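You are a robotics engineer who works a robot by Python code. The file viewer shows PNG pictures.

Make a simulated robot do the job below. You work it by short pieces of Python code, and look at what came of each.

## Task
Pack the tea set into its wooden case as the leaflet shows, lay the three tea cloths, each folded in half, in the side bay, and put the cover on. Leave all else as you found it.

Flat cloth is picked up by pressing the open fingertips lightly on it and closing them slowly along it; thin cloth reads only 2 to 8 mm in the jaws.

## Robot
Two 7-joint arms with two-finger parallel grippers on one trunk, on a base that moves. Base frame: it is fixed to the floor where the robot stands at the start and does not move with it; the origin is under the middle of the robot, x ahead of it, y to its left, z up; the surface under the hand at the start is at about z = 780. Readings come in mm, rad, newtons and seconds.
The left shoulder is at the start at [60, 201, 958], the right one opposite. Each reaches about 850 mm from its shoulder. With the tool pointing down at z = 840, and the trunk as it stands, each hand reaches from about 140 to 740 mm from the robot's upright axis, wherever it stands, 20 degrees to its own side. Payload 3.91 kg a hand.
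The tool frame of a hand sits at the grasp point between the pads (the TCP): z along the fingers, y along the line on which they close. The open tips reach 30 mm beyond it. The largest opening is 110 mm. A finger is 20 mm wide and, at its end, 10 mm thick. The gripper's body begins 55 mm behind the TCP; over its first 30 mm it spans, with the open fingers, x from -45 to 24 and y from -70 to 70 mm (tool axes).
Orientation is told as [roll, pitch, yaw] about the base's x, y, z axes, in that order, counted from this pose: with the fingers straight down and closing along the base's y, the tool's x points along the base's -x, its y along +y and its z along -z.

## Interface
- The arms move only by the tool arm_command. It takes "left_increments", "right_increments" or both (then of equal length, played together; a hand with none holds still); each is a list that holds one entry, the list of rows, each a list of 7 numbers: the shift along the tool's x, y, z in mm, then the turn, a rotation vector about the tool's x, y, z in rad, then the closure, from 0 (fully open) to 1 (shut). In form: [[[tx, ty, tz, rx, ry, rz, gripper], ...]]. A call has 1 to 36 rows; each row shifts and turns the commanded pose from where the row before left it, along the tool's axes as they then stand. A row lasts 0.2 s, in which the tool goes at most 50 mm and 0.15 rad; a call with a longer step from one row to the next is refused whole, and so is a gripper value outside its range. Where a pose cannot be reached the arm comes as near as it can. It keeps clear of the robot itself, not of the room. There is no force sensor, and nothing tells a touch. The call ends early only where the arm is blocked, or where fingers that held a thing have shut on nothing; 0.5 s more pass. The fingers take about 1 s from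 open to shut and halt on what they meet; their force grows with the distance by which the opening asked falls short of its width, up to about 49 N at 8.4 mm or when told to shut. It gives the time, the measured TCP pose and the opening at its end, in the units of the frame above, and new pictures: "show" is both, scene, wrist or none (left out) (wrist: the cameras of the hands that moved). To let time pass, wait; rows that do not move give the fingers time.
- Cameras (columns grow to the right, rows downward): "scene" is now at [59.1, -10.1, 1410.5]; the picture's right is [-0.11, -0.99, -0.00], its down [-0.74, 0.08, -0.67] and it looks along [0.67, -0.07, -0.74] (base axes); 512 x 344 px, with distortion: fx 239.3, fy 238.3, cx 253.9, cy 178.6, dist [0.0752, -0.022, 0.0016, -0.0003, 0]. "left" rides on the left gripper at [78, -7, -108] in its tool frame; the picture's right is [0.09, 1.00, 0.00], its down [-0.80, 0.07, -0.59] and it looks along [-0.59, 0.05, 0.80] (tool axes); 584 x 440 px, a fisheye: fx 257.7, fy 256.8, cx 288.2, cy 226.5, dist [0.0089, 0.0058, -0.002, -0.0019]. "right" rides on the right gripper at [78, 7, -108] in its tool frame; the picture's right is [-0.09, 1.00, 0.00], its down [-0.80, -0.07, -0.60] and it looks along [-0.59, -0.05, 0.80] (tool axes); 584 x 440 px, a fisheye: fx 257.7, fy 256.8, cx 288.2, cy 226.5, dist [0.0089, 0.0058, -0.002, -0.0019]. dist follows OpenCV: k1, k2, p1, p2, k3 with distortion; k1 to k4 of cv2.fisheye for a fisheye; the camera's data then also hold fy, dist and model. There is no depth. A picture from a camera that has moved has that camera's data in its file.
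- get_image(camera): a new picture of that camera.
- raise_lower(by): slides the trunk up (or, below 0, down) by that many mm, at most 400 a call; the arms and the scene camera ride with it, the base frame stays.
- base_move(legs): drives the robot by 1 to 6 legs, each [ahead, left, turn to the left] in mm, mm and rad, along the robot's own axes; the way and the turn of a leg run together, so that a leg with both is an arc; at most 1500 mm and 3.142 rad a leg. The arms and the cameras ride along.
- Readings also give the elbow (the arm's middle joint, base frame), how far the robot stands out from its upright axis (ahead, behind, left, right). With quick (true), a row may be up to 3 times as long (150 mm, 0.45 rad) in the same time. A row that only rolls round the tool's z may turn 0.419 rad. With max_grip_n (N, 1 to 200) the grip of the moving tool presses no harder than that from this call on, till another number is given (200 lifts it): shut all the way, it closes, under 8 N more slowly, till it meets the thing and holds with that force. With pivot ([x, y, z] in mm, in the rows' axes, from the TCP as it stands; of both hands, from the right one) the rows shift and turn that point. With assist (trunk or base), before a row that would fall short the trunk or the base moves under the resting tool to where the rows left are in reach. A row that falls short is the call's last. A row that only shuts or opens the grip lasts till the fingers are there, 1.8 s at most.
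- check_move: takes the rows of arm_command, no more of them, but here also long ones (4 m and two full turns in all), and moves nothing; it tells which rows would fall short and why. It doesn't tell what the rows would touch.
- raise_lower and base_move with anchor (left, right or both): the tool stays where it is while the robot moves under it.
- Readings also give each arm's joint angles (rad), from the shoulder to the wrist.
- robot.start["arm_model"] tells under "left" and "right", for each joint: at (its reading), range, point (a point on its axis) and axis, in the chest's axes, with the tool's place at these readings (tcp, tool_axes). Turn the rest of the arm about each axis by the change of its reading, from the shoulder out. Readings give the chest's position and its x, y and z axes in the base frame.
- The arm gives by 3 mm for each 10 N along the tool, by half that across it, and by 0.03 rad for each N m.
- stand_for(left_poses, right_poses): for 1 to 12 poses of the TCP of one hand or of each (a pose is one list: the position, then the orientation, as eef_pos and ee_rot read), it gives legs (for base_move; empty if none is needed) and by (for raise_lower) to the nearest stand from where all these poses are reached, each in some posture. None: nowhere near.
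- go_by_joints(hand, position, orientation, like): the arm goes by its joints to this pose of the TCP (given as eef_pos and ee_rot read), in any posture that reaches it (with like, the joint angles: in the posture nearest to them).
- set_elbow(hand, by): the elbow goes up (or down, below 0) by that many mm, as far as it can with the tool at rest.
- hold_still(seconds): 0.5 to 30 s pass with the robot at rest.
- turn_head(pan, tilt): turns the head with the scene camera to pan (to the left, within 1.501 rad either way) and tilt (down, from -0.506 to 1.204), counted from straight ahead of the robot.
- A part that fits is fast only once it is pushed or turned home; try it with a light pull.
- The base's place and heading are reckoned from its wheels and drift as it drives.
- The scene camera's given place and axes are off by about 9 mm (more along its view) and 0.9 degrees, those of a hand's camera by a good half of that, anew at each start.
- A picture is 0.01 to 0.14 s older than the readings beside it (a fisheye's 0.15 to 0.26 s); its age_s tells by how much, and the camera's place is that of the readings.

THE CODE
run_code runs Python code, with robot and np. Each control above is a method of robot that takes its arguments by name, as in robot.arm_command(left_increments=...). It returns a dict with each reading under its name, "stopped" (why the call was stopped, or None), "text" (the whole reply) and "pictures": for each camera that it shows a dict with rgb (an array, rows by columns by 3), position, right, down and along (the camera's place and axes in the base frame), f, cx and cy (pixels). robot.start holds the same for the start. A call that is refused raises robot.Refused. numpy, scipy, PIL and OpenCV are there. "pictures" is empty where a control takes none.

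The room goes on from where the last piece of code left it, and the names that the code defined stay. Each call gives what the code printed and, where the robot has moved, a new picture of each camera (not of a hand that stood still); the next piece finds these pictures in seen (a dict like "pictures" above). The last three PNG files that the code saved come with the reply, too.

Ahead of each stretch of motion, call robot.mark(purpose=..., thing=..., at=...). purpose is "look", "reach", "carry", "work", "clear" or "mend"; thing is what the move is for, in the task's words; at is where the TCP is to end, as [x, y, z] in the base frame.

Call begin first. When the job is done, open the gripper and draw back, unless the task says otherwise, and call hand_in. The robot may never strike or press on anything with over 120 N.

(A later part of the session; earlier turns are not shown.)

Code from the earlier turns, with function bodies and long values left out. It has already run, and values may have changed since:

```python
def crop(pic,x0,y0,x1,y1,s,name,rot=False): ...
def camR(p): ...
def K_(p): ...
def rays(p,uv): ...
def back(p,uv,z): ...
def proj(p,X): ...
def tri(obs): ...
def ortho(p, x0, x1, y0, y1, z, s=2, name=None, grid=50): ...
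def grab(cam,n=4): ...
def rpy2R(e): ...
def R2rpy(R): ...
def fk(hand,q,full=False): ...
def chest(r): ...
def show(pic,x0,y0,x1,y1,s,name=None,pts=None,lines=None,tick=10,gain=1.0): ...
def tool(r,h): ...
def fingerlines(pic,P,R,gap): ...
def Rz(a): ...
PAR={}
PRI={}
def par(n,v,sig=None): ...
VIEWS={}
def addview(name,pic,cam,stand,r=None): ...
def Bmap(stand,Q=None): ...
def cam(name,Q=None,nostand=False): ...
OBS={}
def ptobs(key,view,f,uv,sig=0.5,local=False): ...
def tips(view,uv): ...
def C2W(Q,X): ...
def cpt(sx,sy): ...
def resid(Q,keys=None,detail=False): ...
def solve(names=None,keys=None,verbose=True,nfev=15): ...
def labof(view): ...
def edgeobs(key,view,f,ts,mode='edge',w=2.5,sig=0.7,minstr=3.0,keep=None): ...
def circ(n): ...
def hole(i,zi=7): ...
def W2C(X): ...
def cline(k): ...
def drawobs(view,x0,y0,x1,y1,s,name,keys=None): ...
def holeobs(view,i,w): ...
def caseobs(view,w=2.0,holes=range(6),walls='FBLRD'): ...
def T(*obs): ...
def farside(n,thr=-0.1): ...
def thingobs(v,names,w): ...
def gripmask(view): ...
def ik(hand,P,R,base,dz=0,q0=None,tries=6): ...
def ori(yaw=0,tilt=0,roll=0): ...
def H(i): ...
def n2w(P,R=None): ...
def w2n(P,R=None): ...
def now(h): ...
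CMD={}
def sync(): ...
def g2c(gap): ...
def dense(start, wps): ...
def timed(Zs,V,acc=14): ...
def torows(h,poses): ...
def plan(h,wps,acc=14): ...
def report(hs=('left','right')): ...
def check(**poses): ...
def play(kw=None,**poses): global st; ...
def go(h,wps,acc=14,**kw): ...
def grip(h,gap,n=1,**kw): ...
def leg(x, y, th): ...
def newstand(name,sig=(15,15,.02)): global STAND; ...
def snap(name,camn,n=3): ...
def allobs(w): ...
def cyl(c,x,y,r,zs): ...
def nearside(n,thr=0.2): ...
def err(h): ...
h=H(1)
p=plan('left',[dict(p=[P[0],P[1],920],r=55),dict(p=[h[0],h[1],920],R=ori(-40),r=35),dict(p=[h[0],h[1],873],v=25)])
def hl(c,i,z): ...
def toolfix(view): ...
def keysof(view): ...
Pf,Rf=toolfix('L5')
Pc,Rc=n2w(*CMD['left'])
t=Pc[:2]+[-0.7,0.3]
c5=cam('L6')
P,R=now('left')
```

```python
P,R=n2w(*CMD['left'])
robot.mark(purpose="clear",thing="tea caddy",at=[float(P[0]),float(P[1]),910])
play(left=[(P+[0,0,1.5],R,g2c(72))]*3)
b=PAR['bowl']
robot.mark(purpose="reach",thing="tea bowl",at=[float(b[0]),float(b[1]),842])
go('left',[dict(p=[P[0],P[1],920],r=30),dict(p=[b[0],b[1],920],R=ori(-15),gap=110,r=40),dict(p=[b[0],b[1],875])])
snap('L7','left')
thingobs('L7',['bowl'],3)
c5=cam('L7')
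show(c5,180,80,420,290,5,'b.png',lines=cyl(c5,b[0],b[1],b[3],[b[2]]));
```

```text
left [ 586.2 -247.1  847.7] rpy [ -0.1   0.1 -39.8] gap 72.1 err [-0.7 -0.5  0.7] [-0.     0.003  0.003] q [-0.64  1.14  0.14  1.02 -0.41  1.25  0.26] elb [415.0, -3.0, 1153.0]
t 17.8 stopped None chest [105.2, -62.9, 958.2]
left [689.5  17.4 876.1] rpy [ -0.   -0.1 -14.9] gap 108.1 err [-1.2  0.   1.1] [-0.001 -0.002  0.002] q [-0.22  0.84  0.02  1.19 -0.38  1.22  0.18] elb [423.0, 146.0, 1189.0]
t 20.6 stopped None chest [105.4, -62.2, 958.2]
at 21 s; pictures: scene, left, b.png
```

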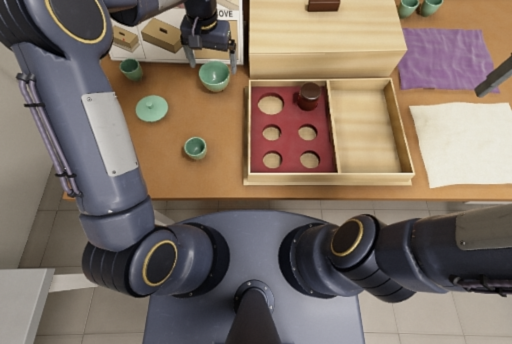

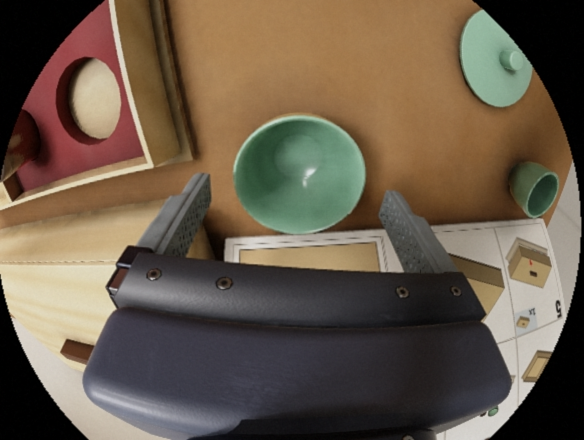

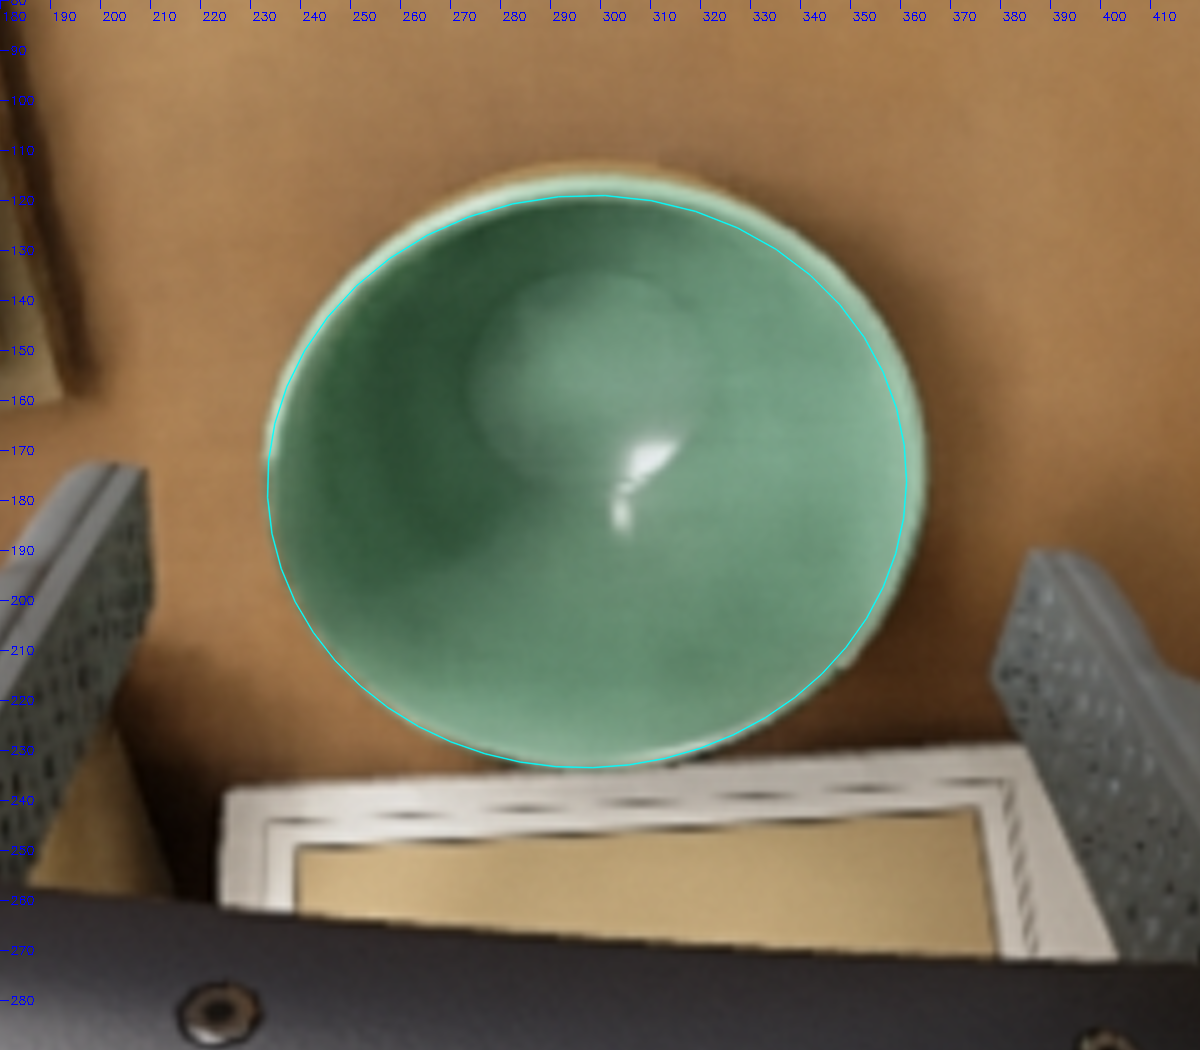

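```python
def fitc(view,x,y,z,r,mode='edge',ws=(5,2.5,1.5),keep=None,rs=2.,n=48):
    par('tmp',[x,y,z,r],[1e3,1e3,1e-3,rs])
    for w in ws:
        edgeobs('tmp',view,circ('tmp'),np.linspace(0,2*np.pi,n,endpoint=False),mode,w,keep=keep,minstr=1)
        solve(['tmp'],['tmp'],verbose=False)
    d=resid(PAR,['tmp'],True)['tmp']; OBS.pop('tmp'); q=PAR.pop('tmp'); print('circle',np.round(q,1),'n',len(d),'mad',round(float(np.median(np.abs(d))),2)); return q
OBS.pop('L7bowl',None)
q=fitc('L7',689.8,19,828.5,44.5,'ab',ws=(3,2))
e=err('left')
go('left',[dict(p=[q[0]-e[0],q[1]-e[1],839],v=20)])
grip('left',0,max_grip_n=15)
snap('L8','left'); P,R=now('left'); c5=cam('L8')
show(c5,180,100,420,290,5,'b.png',lines=cyl(c5,P[0],P[1],q[3],[q[2]]));
```

```text
circle [689.7  18.8 828.5  44.7] n 47 mad 0.14
left [689.8  18.8 840.3] rpy [ -0.   -0.2 -15. ] gap 108.1 err [-1.2  0.   1.3] [-0.001 -0.004 -0.   ] q [-0.2   0.88  0.01  1.23 -0.39  1.13  0.19] elb [433.1, 145.0, 1178.0]
t 21.8 stopped None chest [105.4, -62.2, 958.2]
left [690.3  18.6 840.7] rpy [ -0.1  -0.2 -15. ] gap 89.4 err [-0.7 -0.2  1.7] [-0.003 -0.003 -0.   ] q [-0.2   0.88  0.01  1.22 -0.39  1.13  0.19] elb [434.0, 144.0, 1177.0]
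t 24.1 stopped None chest [105.3, -62.2, 958.2]
at 24 s; pictures: scene, left, b.png
```

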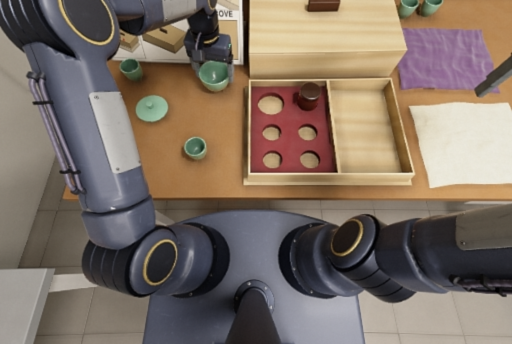

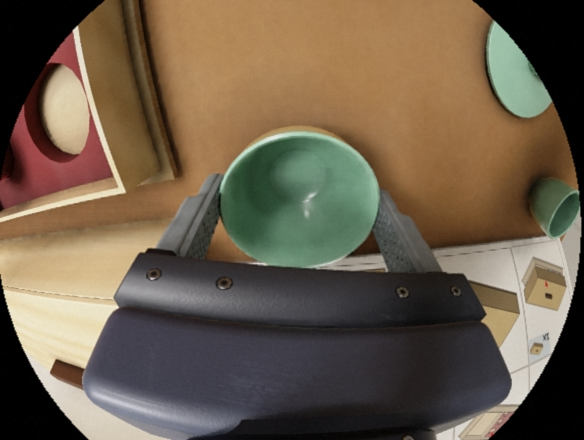

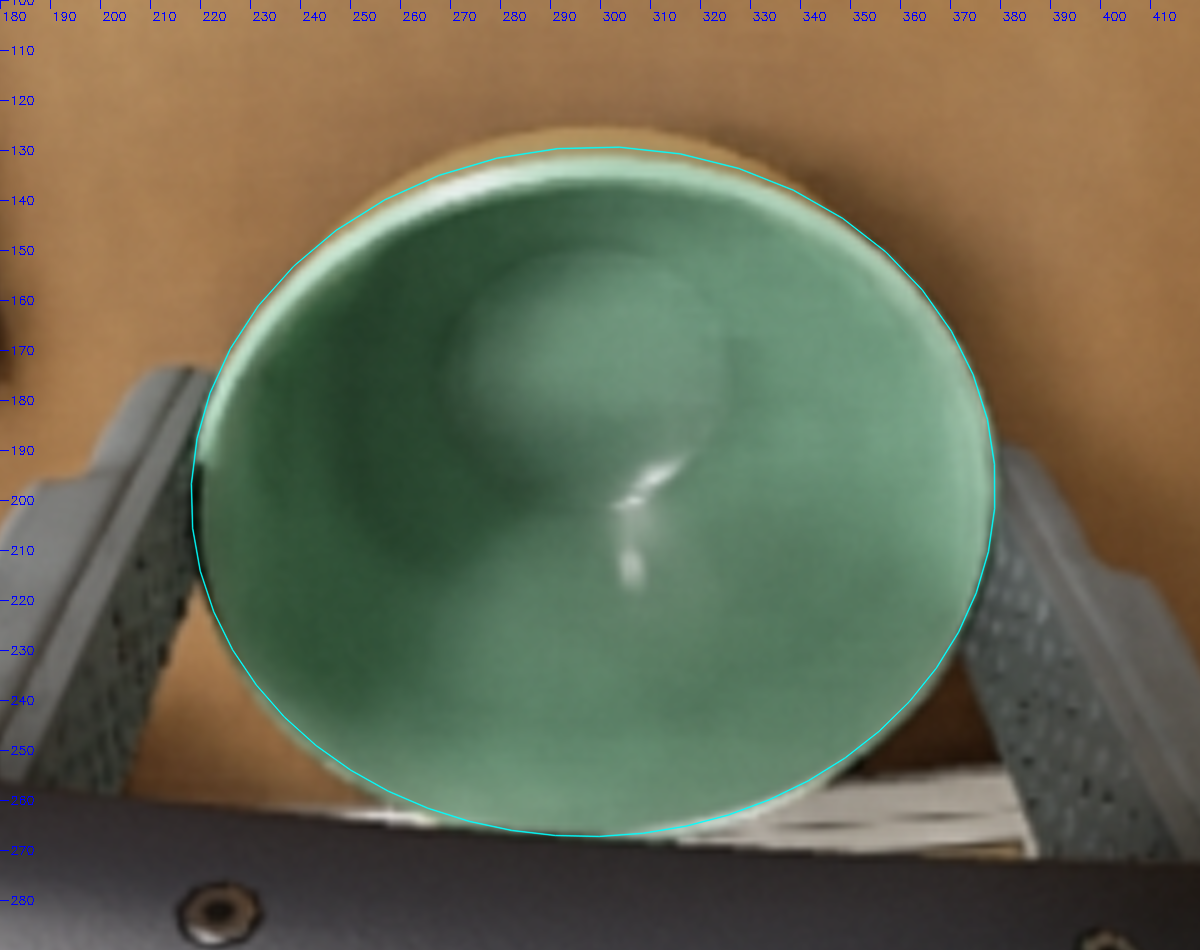

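```python
h=H(0); P,R=n2w(*CMD['left'])
robot.mark(purpose="carry",thing="tea bowl",at=[float(h[0]),float(h[1]),849])
go('left',[dict(p=[P[0],P[1],912],r=35),dict(p=[h[0]+.5,h[1]+.3,912],R=ori(-48),r=30),dict(p=[h[0]+.5,h[1]+.3,873],v=22)])
snap('L9','left'); PRI['v_L9']=(np.zeros(6),np.array([1.2,1.2,1.2,.003,.003,.003]))
P,R=now('left'); c5=cam('L9')
q=fitc('L9',P[0],P[1],P[2]-12.2,44.7,'ab',ws=(3,2)); print('in hand',q[:2]-P[:2])
show(c5,100,0,500,290,3.8,'b.png',lines=cyl(c5,P[0],P[1],44.7,[P[2]-12.2])+sum([hl(c5,i,PAR['cdim'][7]) for i in range(6)],[]));
```

```text
left [ 593.1 -142.6  873.8] rpy [  0.1   0.1 -48. ] gap 89.4 err [-1.  -0.8  0.8] [ 0.003 -0.    -0.   ] q [-0.48  0.89  0.15  1.32 -0.45  1.18  0.04] elb [406.0, 80.0, 1199.0]
t 26.7 stopped None chest [105.2, -62.5, 958.2]
circle [ 594.3 -143.6  861.6   45.6] n 25 mad 0.32
in hand [ 1.24579709 -1.05131793]
at 27 s; pictures: scene, left, b.png
```

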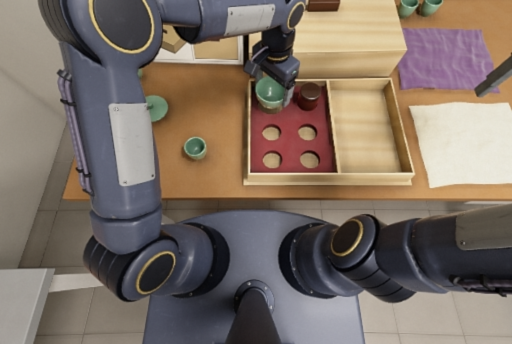

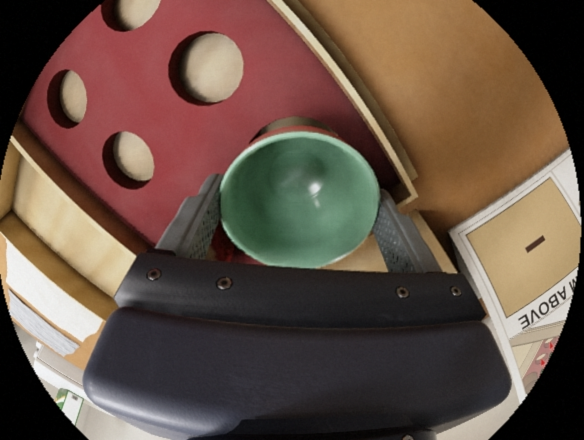

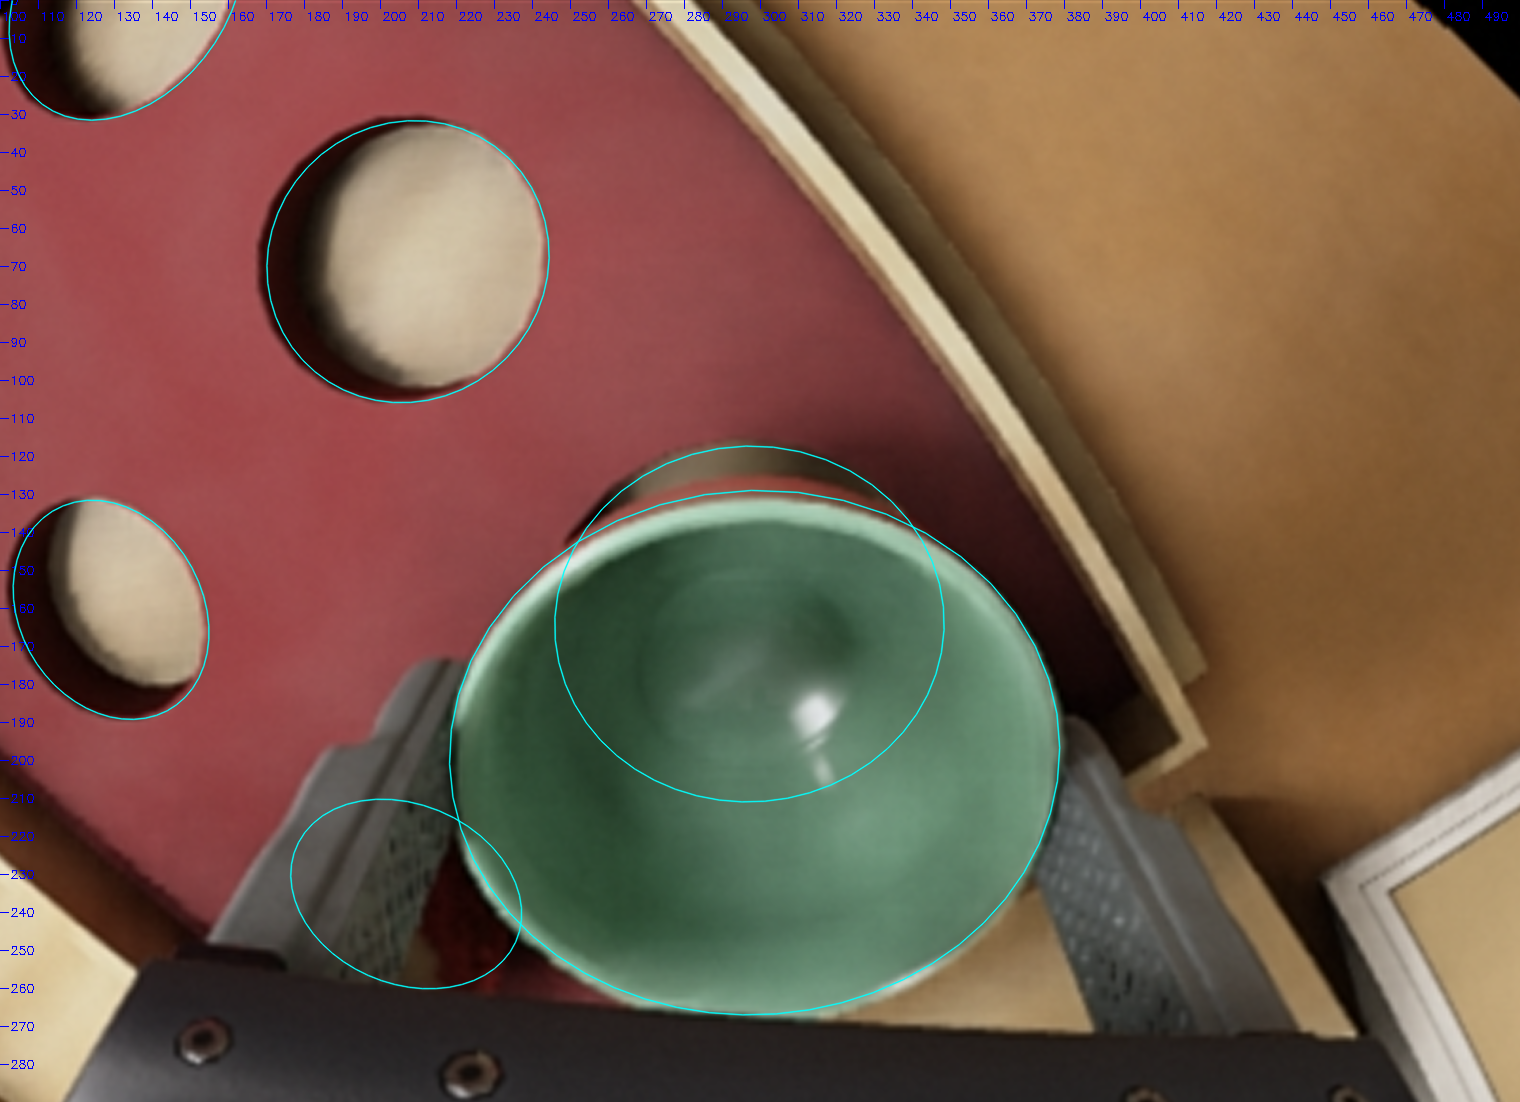

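```python
for w in(3,2):
    caseobs('L9',w,holes=[2,3,4,5],walls=''); caseobs('L7',w,holes=[0],walls='')
    solve(verbose=['cdim','h0','m_left','B1','case'] if w==2 else False)
Pf,Rf=toolfix('L9'); off=-Rf[:2,0]*1.0
d=H(0)-(Pf[:2]+off); print(np.round(Pf-now('left')[0],2),'shift',d)
Pc,Rc=n2w(*CMD['left']); t=Pc[:2]+d
go('left',[dict(p=[t[0],t[1],866],v=8,r=3),dict(p=[t[0],t[1],847.5],v=7)])
snap('L10','left'); P,R=now('left'); c5=cam('L10')
show(c5,150,60,450,290,5,'b.png',lines=cyl(c5,P[0],P[1],44.7,[P[2]-12.2])+sum([hl(c5,i,PAR['cdim'][7]) for i in range(6)],[]));
```

```text
cost 129.4 n 3011
m_left [-5.7342  1.1713  3.1417  0.0063  0.001  -0.0097] +- [0.302 0.447 0.647 0.002 0.001 0.001]
case [ 500.3102 -277.0967   -0.0586] +- [0.742 0.585 0.002]
cdim [146.5 201.9 826.4   5.  -22.9  10.  786.9 803.8] +- [   0.3    0.3    0.8 1000.     0.4 1000.     0.8    0.8]
h0 [ 85.1 140.4  38.4] +- [0.4 0.3 0.1]
B1 [-0.4991 -1.5209  0.0004] +- [0.635 0.752 0.001]
[ 0.78  0.59 -0.43] shift [-1.23556734  0.93998979]
left [ 592.2 -141.7  850.5] rpy [  0.1   0.  -48. ] gap 89.4 err [-0.8 -0.7  3. ] [ 0.001 -0.001 -0.   ] q [-0.45  0.92  0.17  1.35 -0.48  1.12  0.06] elb [415.0, 80.0, 1191.0]
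t 27.8 stopped None chest [105.1, -62.5, 957.9]
at 28 s; pictures: scene, left, b.png
```

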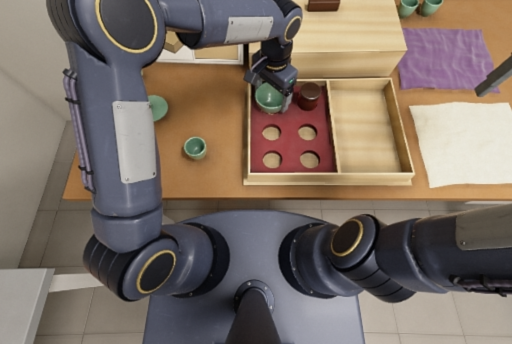

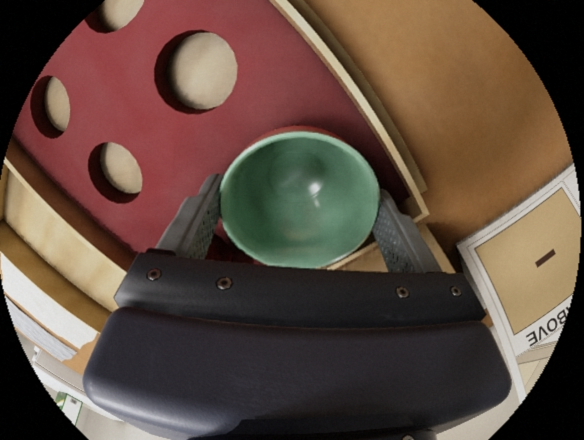

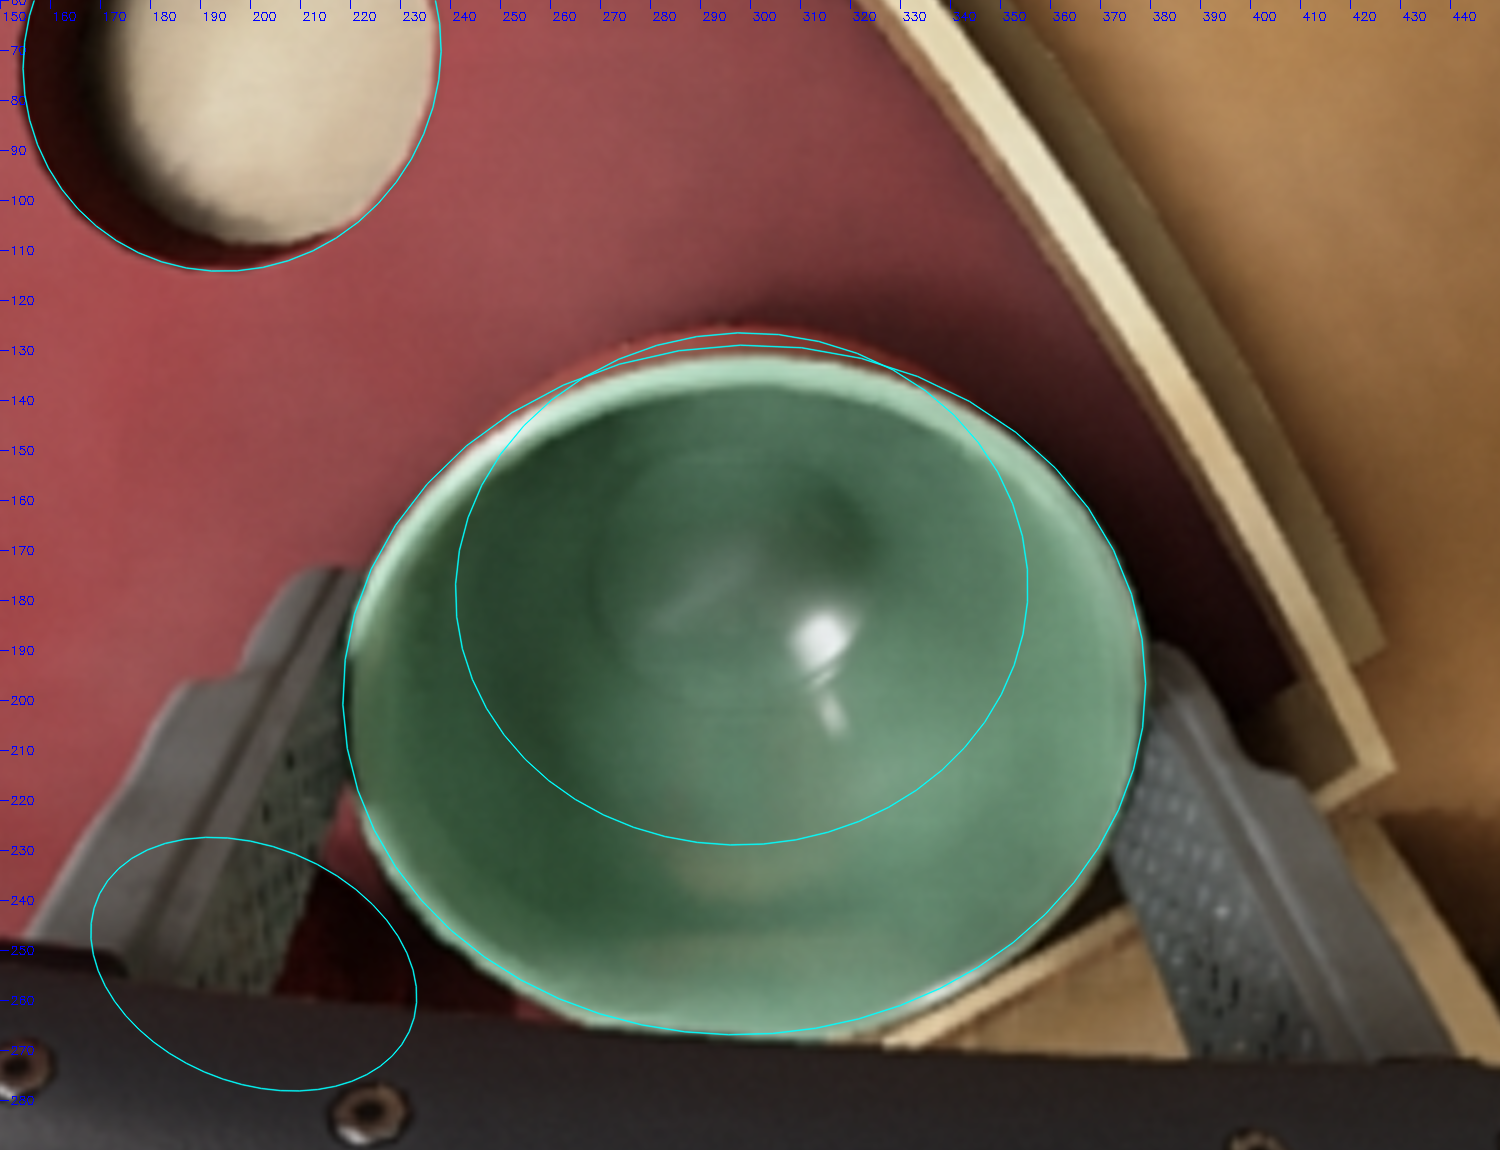

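```python
P,R=n2w(*CMD['left'])
robot.mark(purpose="clear",thing="tea bowl",at=[float(P[0]),float(P[1]),895])
play(left=[(P+[0,0,1.5],R,g2c(102))]*3)
snap('L11','left')
Pn=now('left')[0]; q=fitc('L11',Pn[0]+.7,Pn[1]-.7,838,44.7,'ridge',ws=(3,2)); BOWL=q.copy(); print('hole',H(0))
k=PAR['knob']
robot.mark(purpose="reach",thing="lid of the tea bowl",at=[float(k[0]),float(k[1]),823])
go('left',[dict(p=[P[0],P[1],900],r=25),dict(p=[P[0]+3,P[1]+80,900],R=ori(-38),r=30),dict(p=[k[0]+1,k[1],890],R=ori(-5),gap=40,r=35),dict(p=[k[0]+1,k[1],850])])
snap('L12','left'); c5=cam('L12'); l=PAR['lid']
show(c5,200,90,400,270,7,'b.png',lines=cyl(c5,k[0],k[1],k[3],[k[2],791])+cyl(c5,l[0],l[1],l[3],[l[2]]));
```

```text
left [ 592.1 -141.4  850.1] rpy [  0.1   0.  -48. ] gap 102.3 err [-0.9 -0.4  1.1] [ 0.001 -0.001 -0.   ] q [-0.45  0.92  0.17  1.35 -0.48  1.12  0.06] elb [415.0, 80.0, 1191.0]
t 28.5 stopped None chest [105.2, -62.5, 957.7]
circle [ 593.7 -142.8  838.    44.9] n 30 mad 0.2
hole [ 593.44815495 -141.96257019]
left [607.9 210.  851.3] rpy [-0.2  0.1 -4.9] gap 72.4 err [-1.2  0.9  1.3] [-0.004  0.002  0.002] q [ 0.08  0.52 -0.1   1.62 -0.35  0.99  0.01] elb [349.0, 238.0, 1230.0]
t 31.6 stopped None chest [105.1, -61.7, 957.7]
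at 33 s; pictures: scene, left, b.png
```

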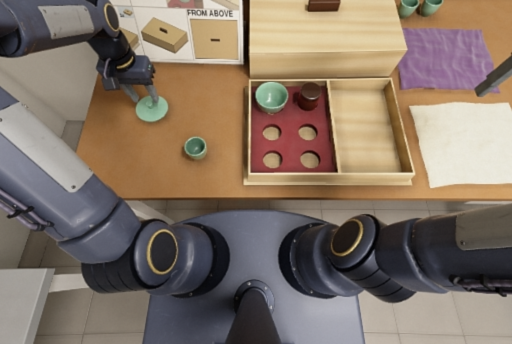

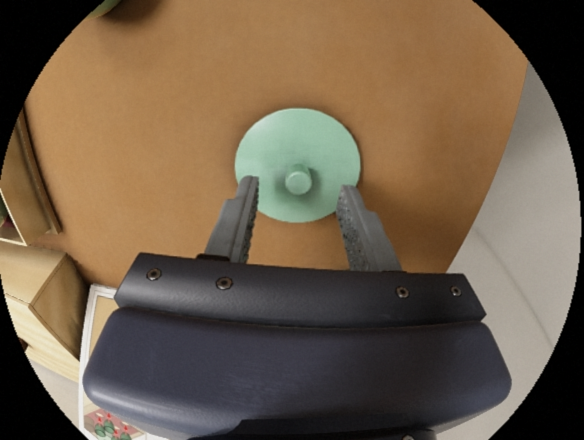

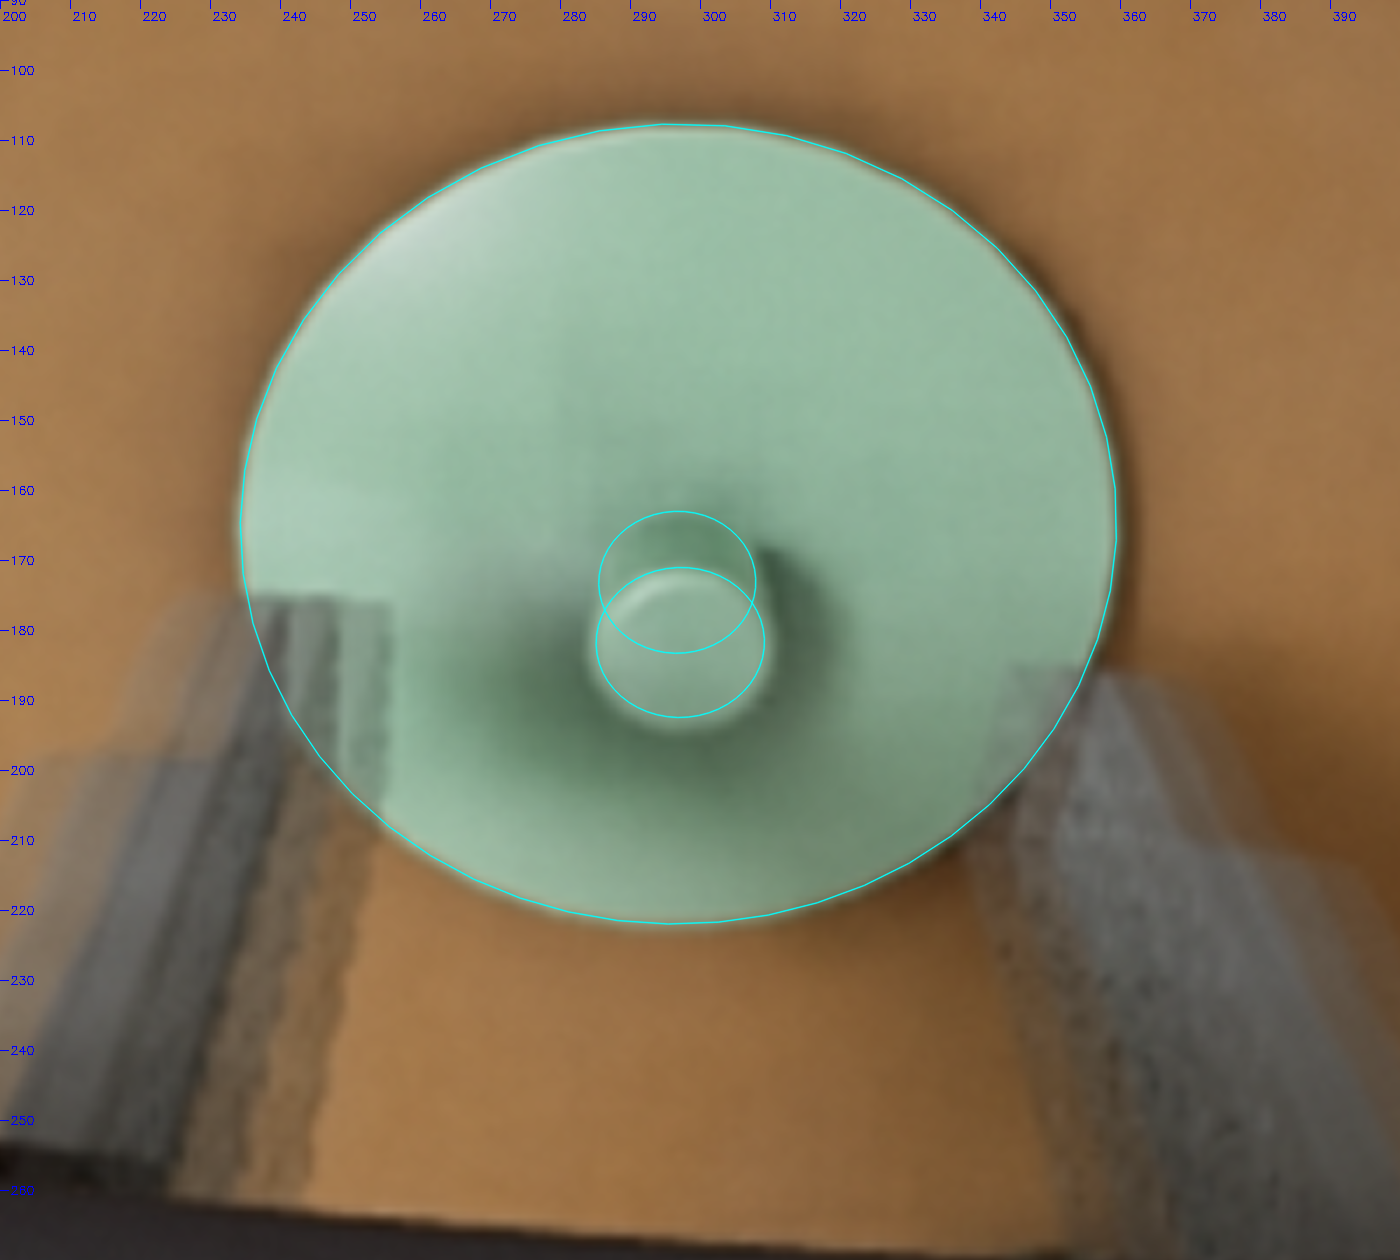

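```python
e=err('left'); k=PAR['knob']
go('left',[dict(p=[k[0]+.5-e[0],k[1]+.4-e[1],822.7],v=14,gap=30)],max_grip_n=200)
grip('left',0,max_grip_n=20)
snap('L13','left'); P,R=now('left'); c5=cam('L13'); l=PAR['lid']
q=fitc('L13',P[0],P[1],l[2],46.4,'ab',ws=(3,2)); LIDOFF=R.T@(q[:3]-P); print(LIDOFF)
show(c5,200,90,400,270,6,'b.png',lines=cyl(c5,q[0],q[1],q[3],[q[2]]));
```

```text
left [609.2 208.9 824.2] rpy [-0.1 -0.2 -4.8] gap 29.2 err [-0.7  0.4  1.5] [-0.002 -0.004  0.003] q [ 0.09  0.56 -0.11  1.64 -0.36  0.91  0.02] elb [362.0, 237.0, 1221.0]
t 34.5 stopped None chest [105.1, -61.7, 957.7]
left [609.1 208.8 824.5] rpy [-0.  -0.1 -4.8] gap 16.7 err [-0.8  0.3  1.8] [-0.    -0.002  0.003] q [ 0.09  0.56 -0.11  1.64 -0.36  0.91  0.02] elb [362.0, 237.0, 1221.0]
t 35.5 stopped None chest [105.1, -61.7, 957.8]
circle [608.3 209.1 785.1  46.7] n 35 mad 0.09
[ 0.90837588  0.26468317 39.42325277]
at 36 s; pictures: scene, left, b.png
```

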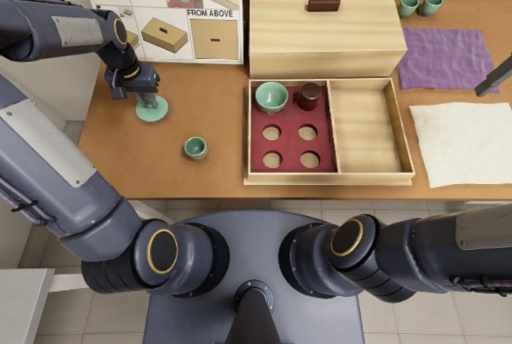

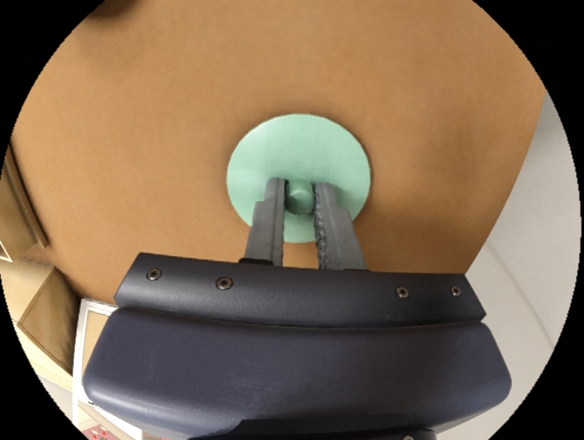

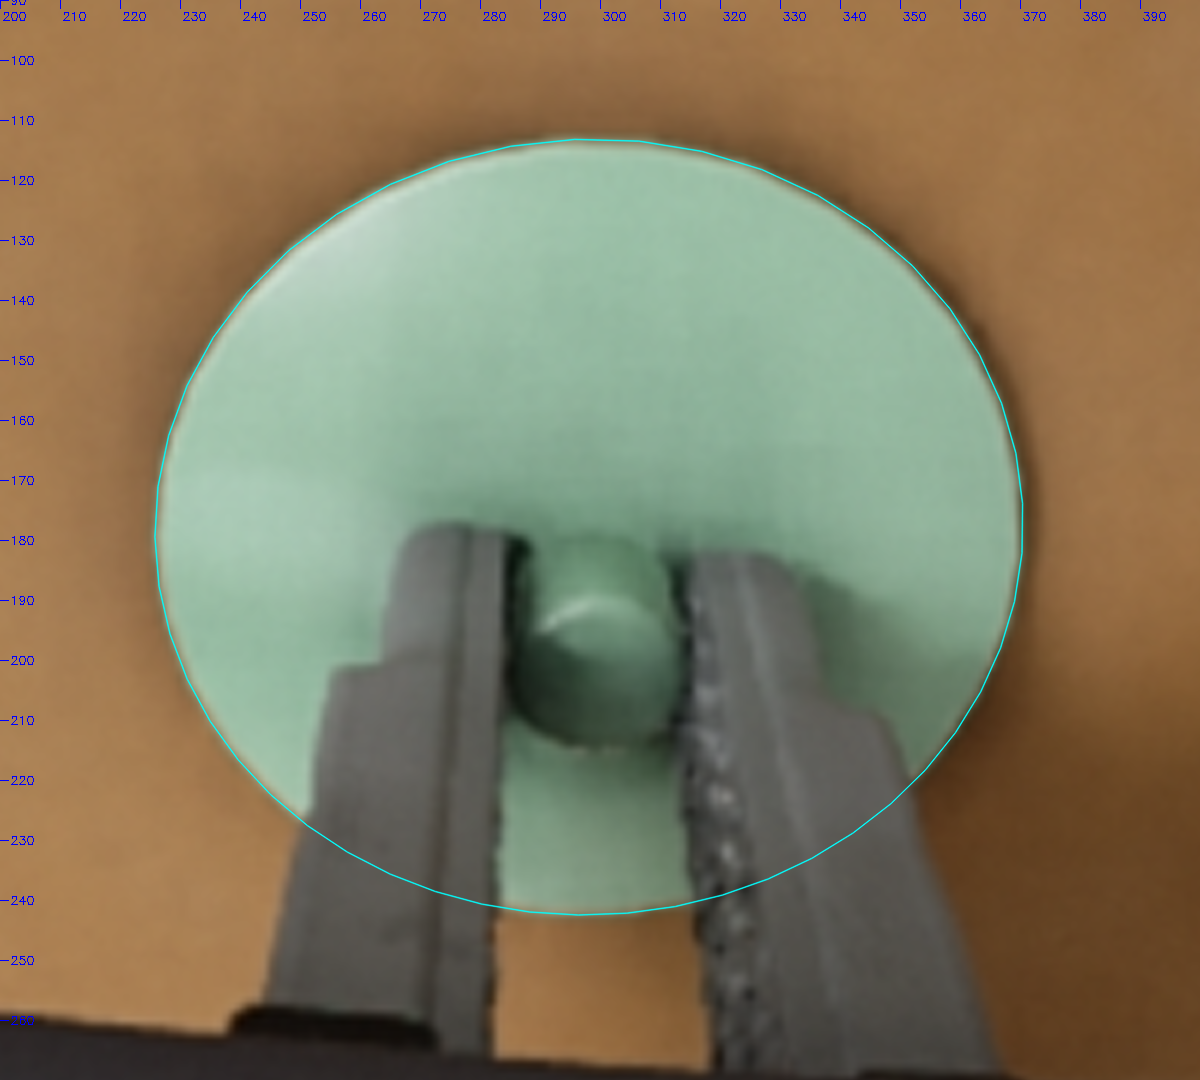

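```python
P,R=n2w(*CMD['left']); Rt=ori(-35); t=BOWL[:2]-(Rt@LIDOFF)[:2]+[.8,.6]
robot.mark(purpose="carry",thing="lid of the tea bowl",at=[float(t[0]),float(t[1]),880])
go('left',[dict(p=[P[0],P[1],915],r=60),dict(p=[t[0],t[1],915],R=Rt,r=15),dict(p=[t[0],t[1],897],v=15)])
snap('L14','left'); PRI['v_L14']=(np.zeros(6),np.array([1.2,1.2,1.2,.003,.003,.003]))
for w in(3,2):
    caseobs('L14',w,holes=[2,3,4,5],walls=''); caseobs('L11',w,holes=[2,3,5],walls='')
    solve(verbose=['cdim','h0','m_left','B1','case'] if w==2 else False)
BOWL=fitc('L11',*BOWL,'ridge',ws=(2,))
Pf,Rf=toolfix('L14'); L=Pf+Rf@LIDOFF; q=fitc('L14',*L,46.7,'ab',ws=(3,2)); print('lid',L,'bowl-lid',BOWL[:2]-q[:2],'hole',H(0))
c5=cam('L14')
show(c5,200,90,400,270,7,'b.png',lines=cyl(c5,q[0],q[1],q[3],[q[2]])+cyl(c5,BOWL[0],BOWL[1],45.5,[838]));
```

```text
left [ 594.4 -143.3  898.7] rpy [  0.    0.2 -34.7] gap 16.7 err [-0.7 -0.4  1.7] [0.002 0.002 0.005] q [-0.5   0.87  0.15  1.28 -0.42  1.24  0.25] elb [400.0, 81.0, 1206.0]
t 38.7 stopped None chest [105.2, -62.5, 958.4]
cost 143.1 n 3186
m_left [-5.6127  1.2145  3.1182  0.0069  0.0004 -0.0096] +- [0.291 0.439 0.64  0.002 0.001 0.001]
case [ 500.0285 -277.1133   -0.0586] +- [0.724 0.583 0.002]
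cdim [146.4 201.9 826.7   5.  -22.9  10.  787.1 804.2] +- [   0.3    0.3    0.8 1000.     0.4 1000.     0.8    0.8]
h0 [ 85.  140.3  38.4] +- [0.4 0.3 0.1]
B1 [-0.424  -1.6096  0.0006] +- [0.623 0.724 0.001]
circle [ 593.9 -142.1  838.    44.7] n 28 mad 0.14
circle [ 594.4 -142.4  860.2   47. ] n 30 mad 0.26
lid [ 594.30171779 -142.27288226  860.23767691] bowl-lid [-0.56734595  0.3988813 ] hole [ 593.14191966 -142.03063617]
at 39 s; pictures: scene, left, b.png
```

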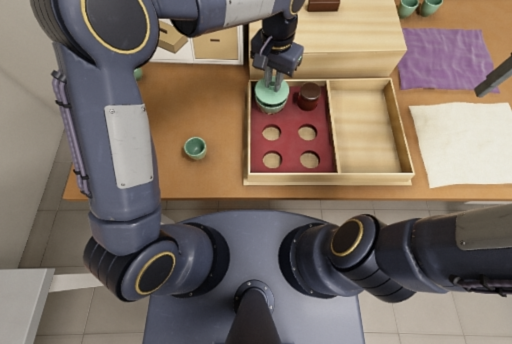

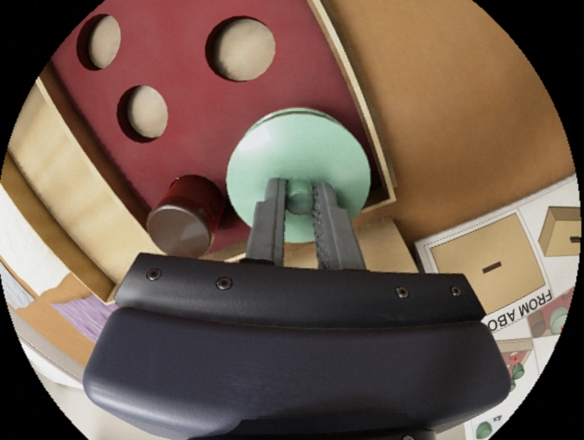

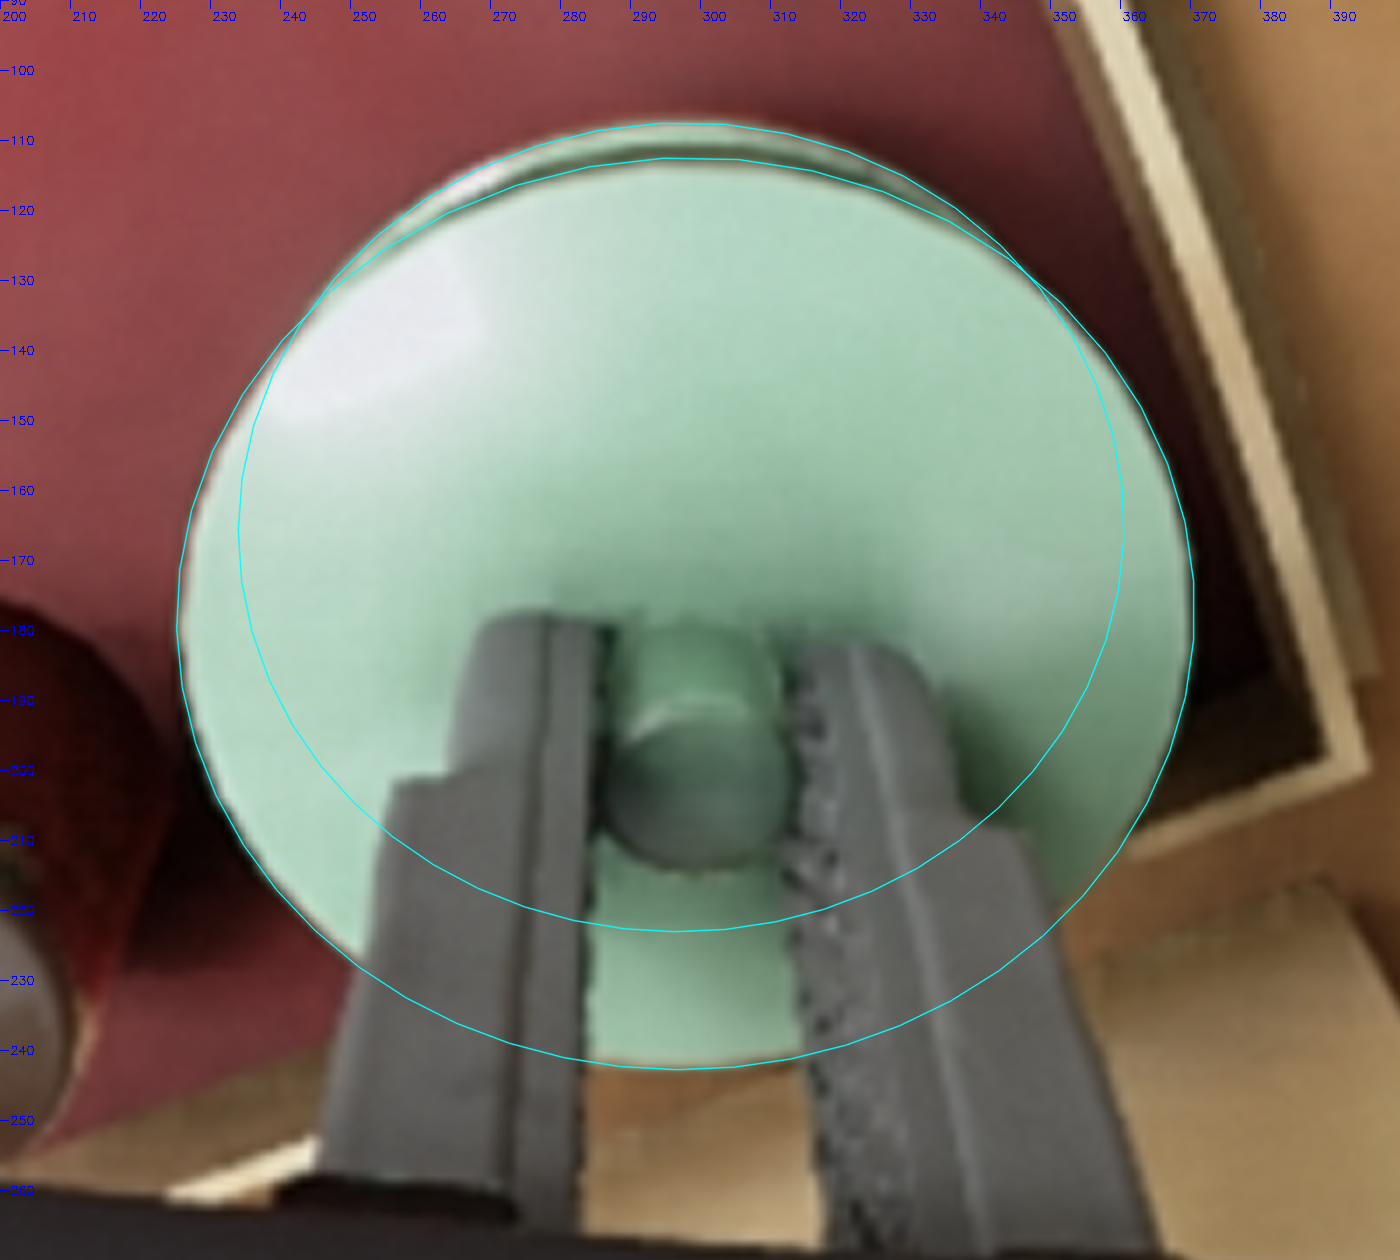

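```python
Pc,Rc=n2w(*CMD['left']); t=Pc[:2]+[-0.7,0.4]
go('left',[dict(p=[t[0],t[1],891],v=6,r=2),dict(p=[t[0],t[1],876.5],v=6)])
snap('L15','left'); P,R=now('left'); c5=cam('L15'); L=P+R@LIDOFF
show(c5,200,90,400,270,6,'b.png',lines=cyl(c5,L[0],L[1],46.7,[L[2]]));
```

```text
left [ 594.3 -143.1  879.6] rpy [  0.    0.1 -34.7] gap 16.7 err [-0.2 -0.6  3.1] [0.001 0.002 0.005] q [-0.49  0.89  0.14  1.31 -0.43  1.19  0.25] elb [404.0, 79.0, 1201.0]
t 39.8 stopped None chest [105.1, -62.5, 958.5]
at 40 s; pictures: scene, left, b.png
```

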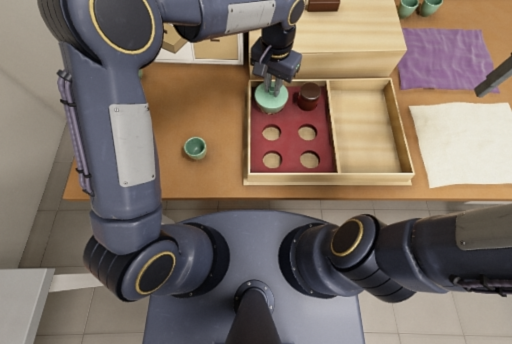

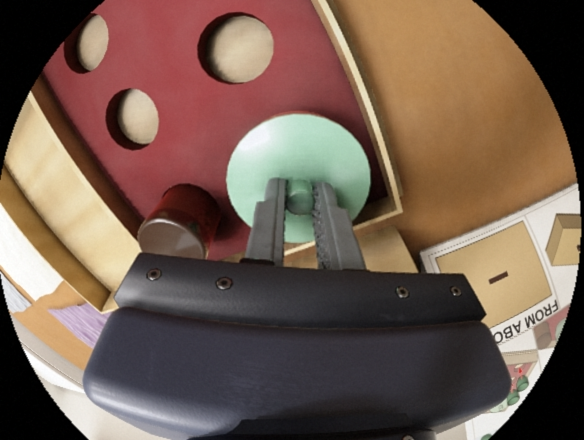

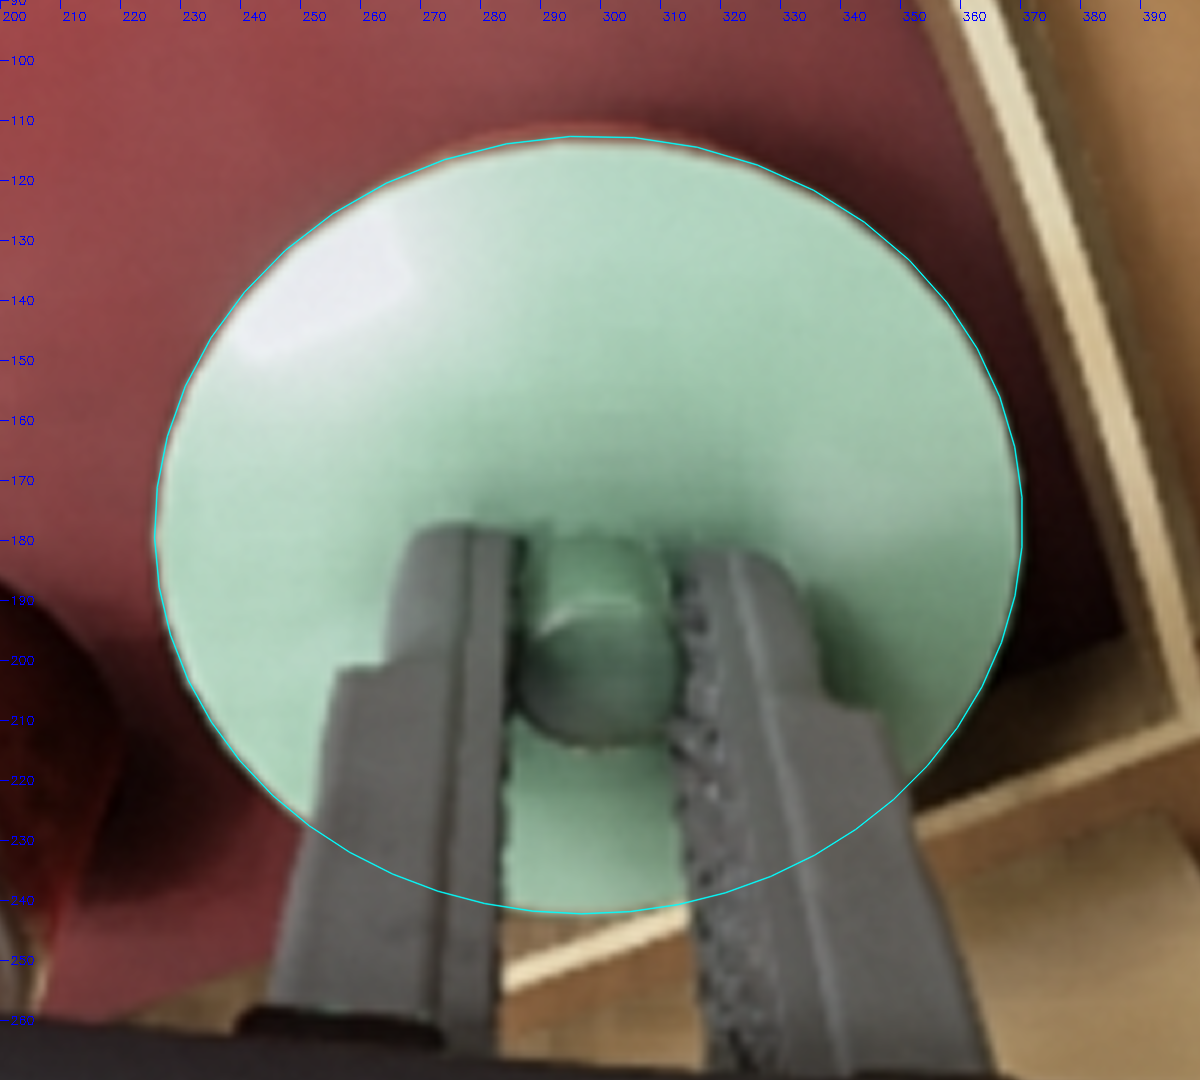

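```python
P,R=n2w(*CMD['left'])
robot.mark(purpose="clear",thing="lid of the tea bowl",at=[float(P[0]),float(P[1]),910])
play(dict(max_grip_n=200),left=[(P+[0,0,1.5],R,g2c(36))]*2)
a=PAR['cupA']
robot.mark(purpose="reach",thing="first cup",at=[float(a[0]),float(a[1]),835])
go('left',[dict(p=[P[0],P[1],918],r=22,gap=42),dict(p=[a[0]+1,a[1],905],R=ori(-15),gap=76,r=30),dict(p=[a[0]+1,a[1],868])])
snap('L16','left'); c5=cam('L16')
q=fitc('L16',a[0],a[1],a[2],26.5,'ridge',ws=(4,2))
show(c5,200,90,400,270,6,'b.png',lines=cyl(c5,q[0],q[1],q[3],[q[2]]))
snap('S6','scene'); show(cam('S6'),240,70,350,180,8,'a.png');
```

```text
left [ 594.2 -142.8  879.7] rpy [  0.    0.2 -34.7] gap 35.7 err [-0.3 -0.3  1.7] [0.002 0.002 0.005] q [-0.49  0.89  0.14  1.31 -0.43  1.19  0.25] elb [404.0, 79.0, 1201.0]
t 40.6 stopped None chest [105.2, -62.5, 958.4]
left [453.3  70.7 869.8] rpy [  0.2  -0.1 -14.9] gap 76.5 err [-0.9  0.   1.8] [ 0.002 -0.003  0.002] q [-0.3   0.26 -0.01  2.16 -0.44  0.88  0.4 ] elb [262.0, 219.0, 1275.0]
t 43.3 stopped None chest [104.7, -62.0, 958.4]
circle [453.5  71.8 822.5  26.4] n 46 mad 0.56
at 43 s; pictures: scene, left, b.png, a.png
```

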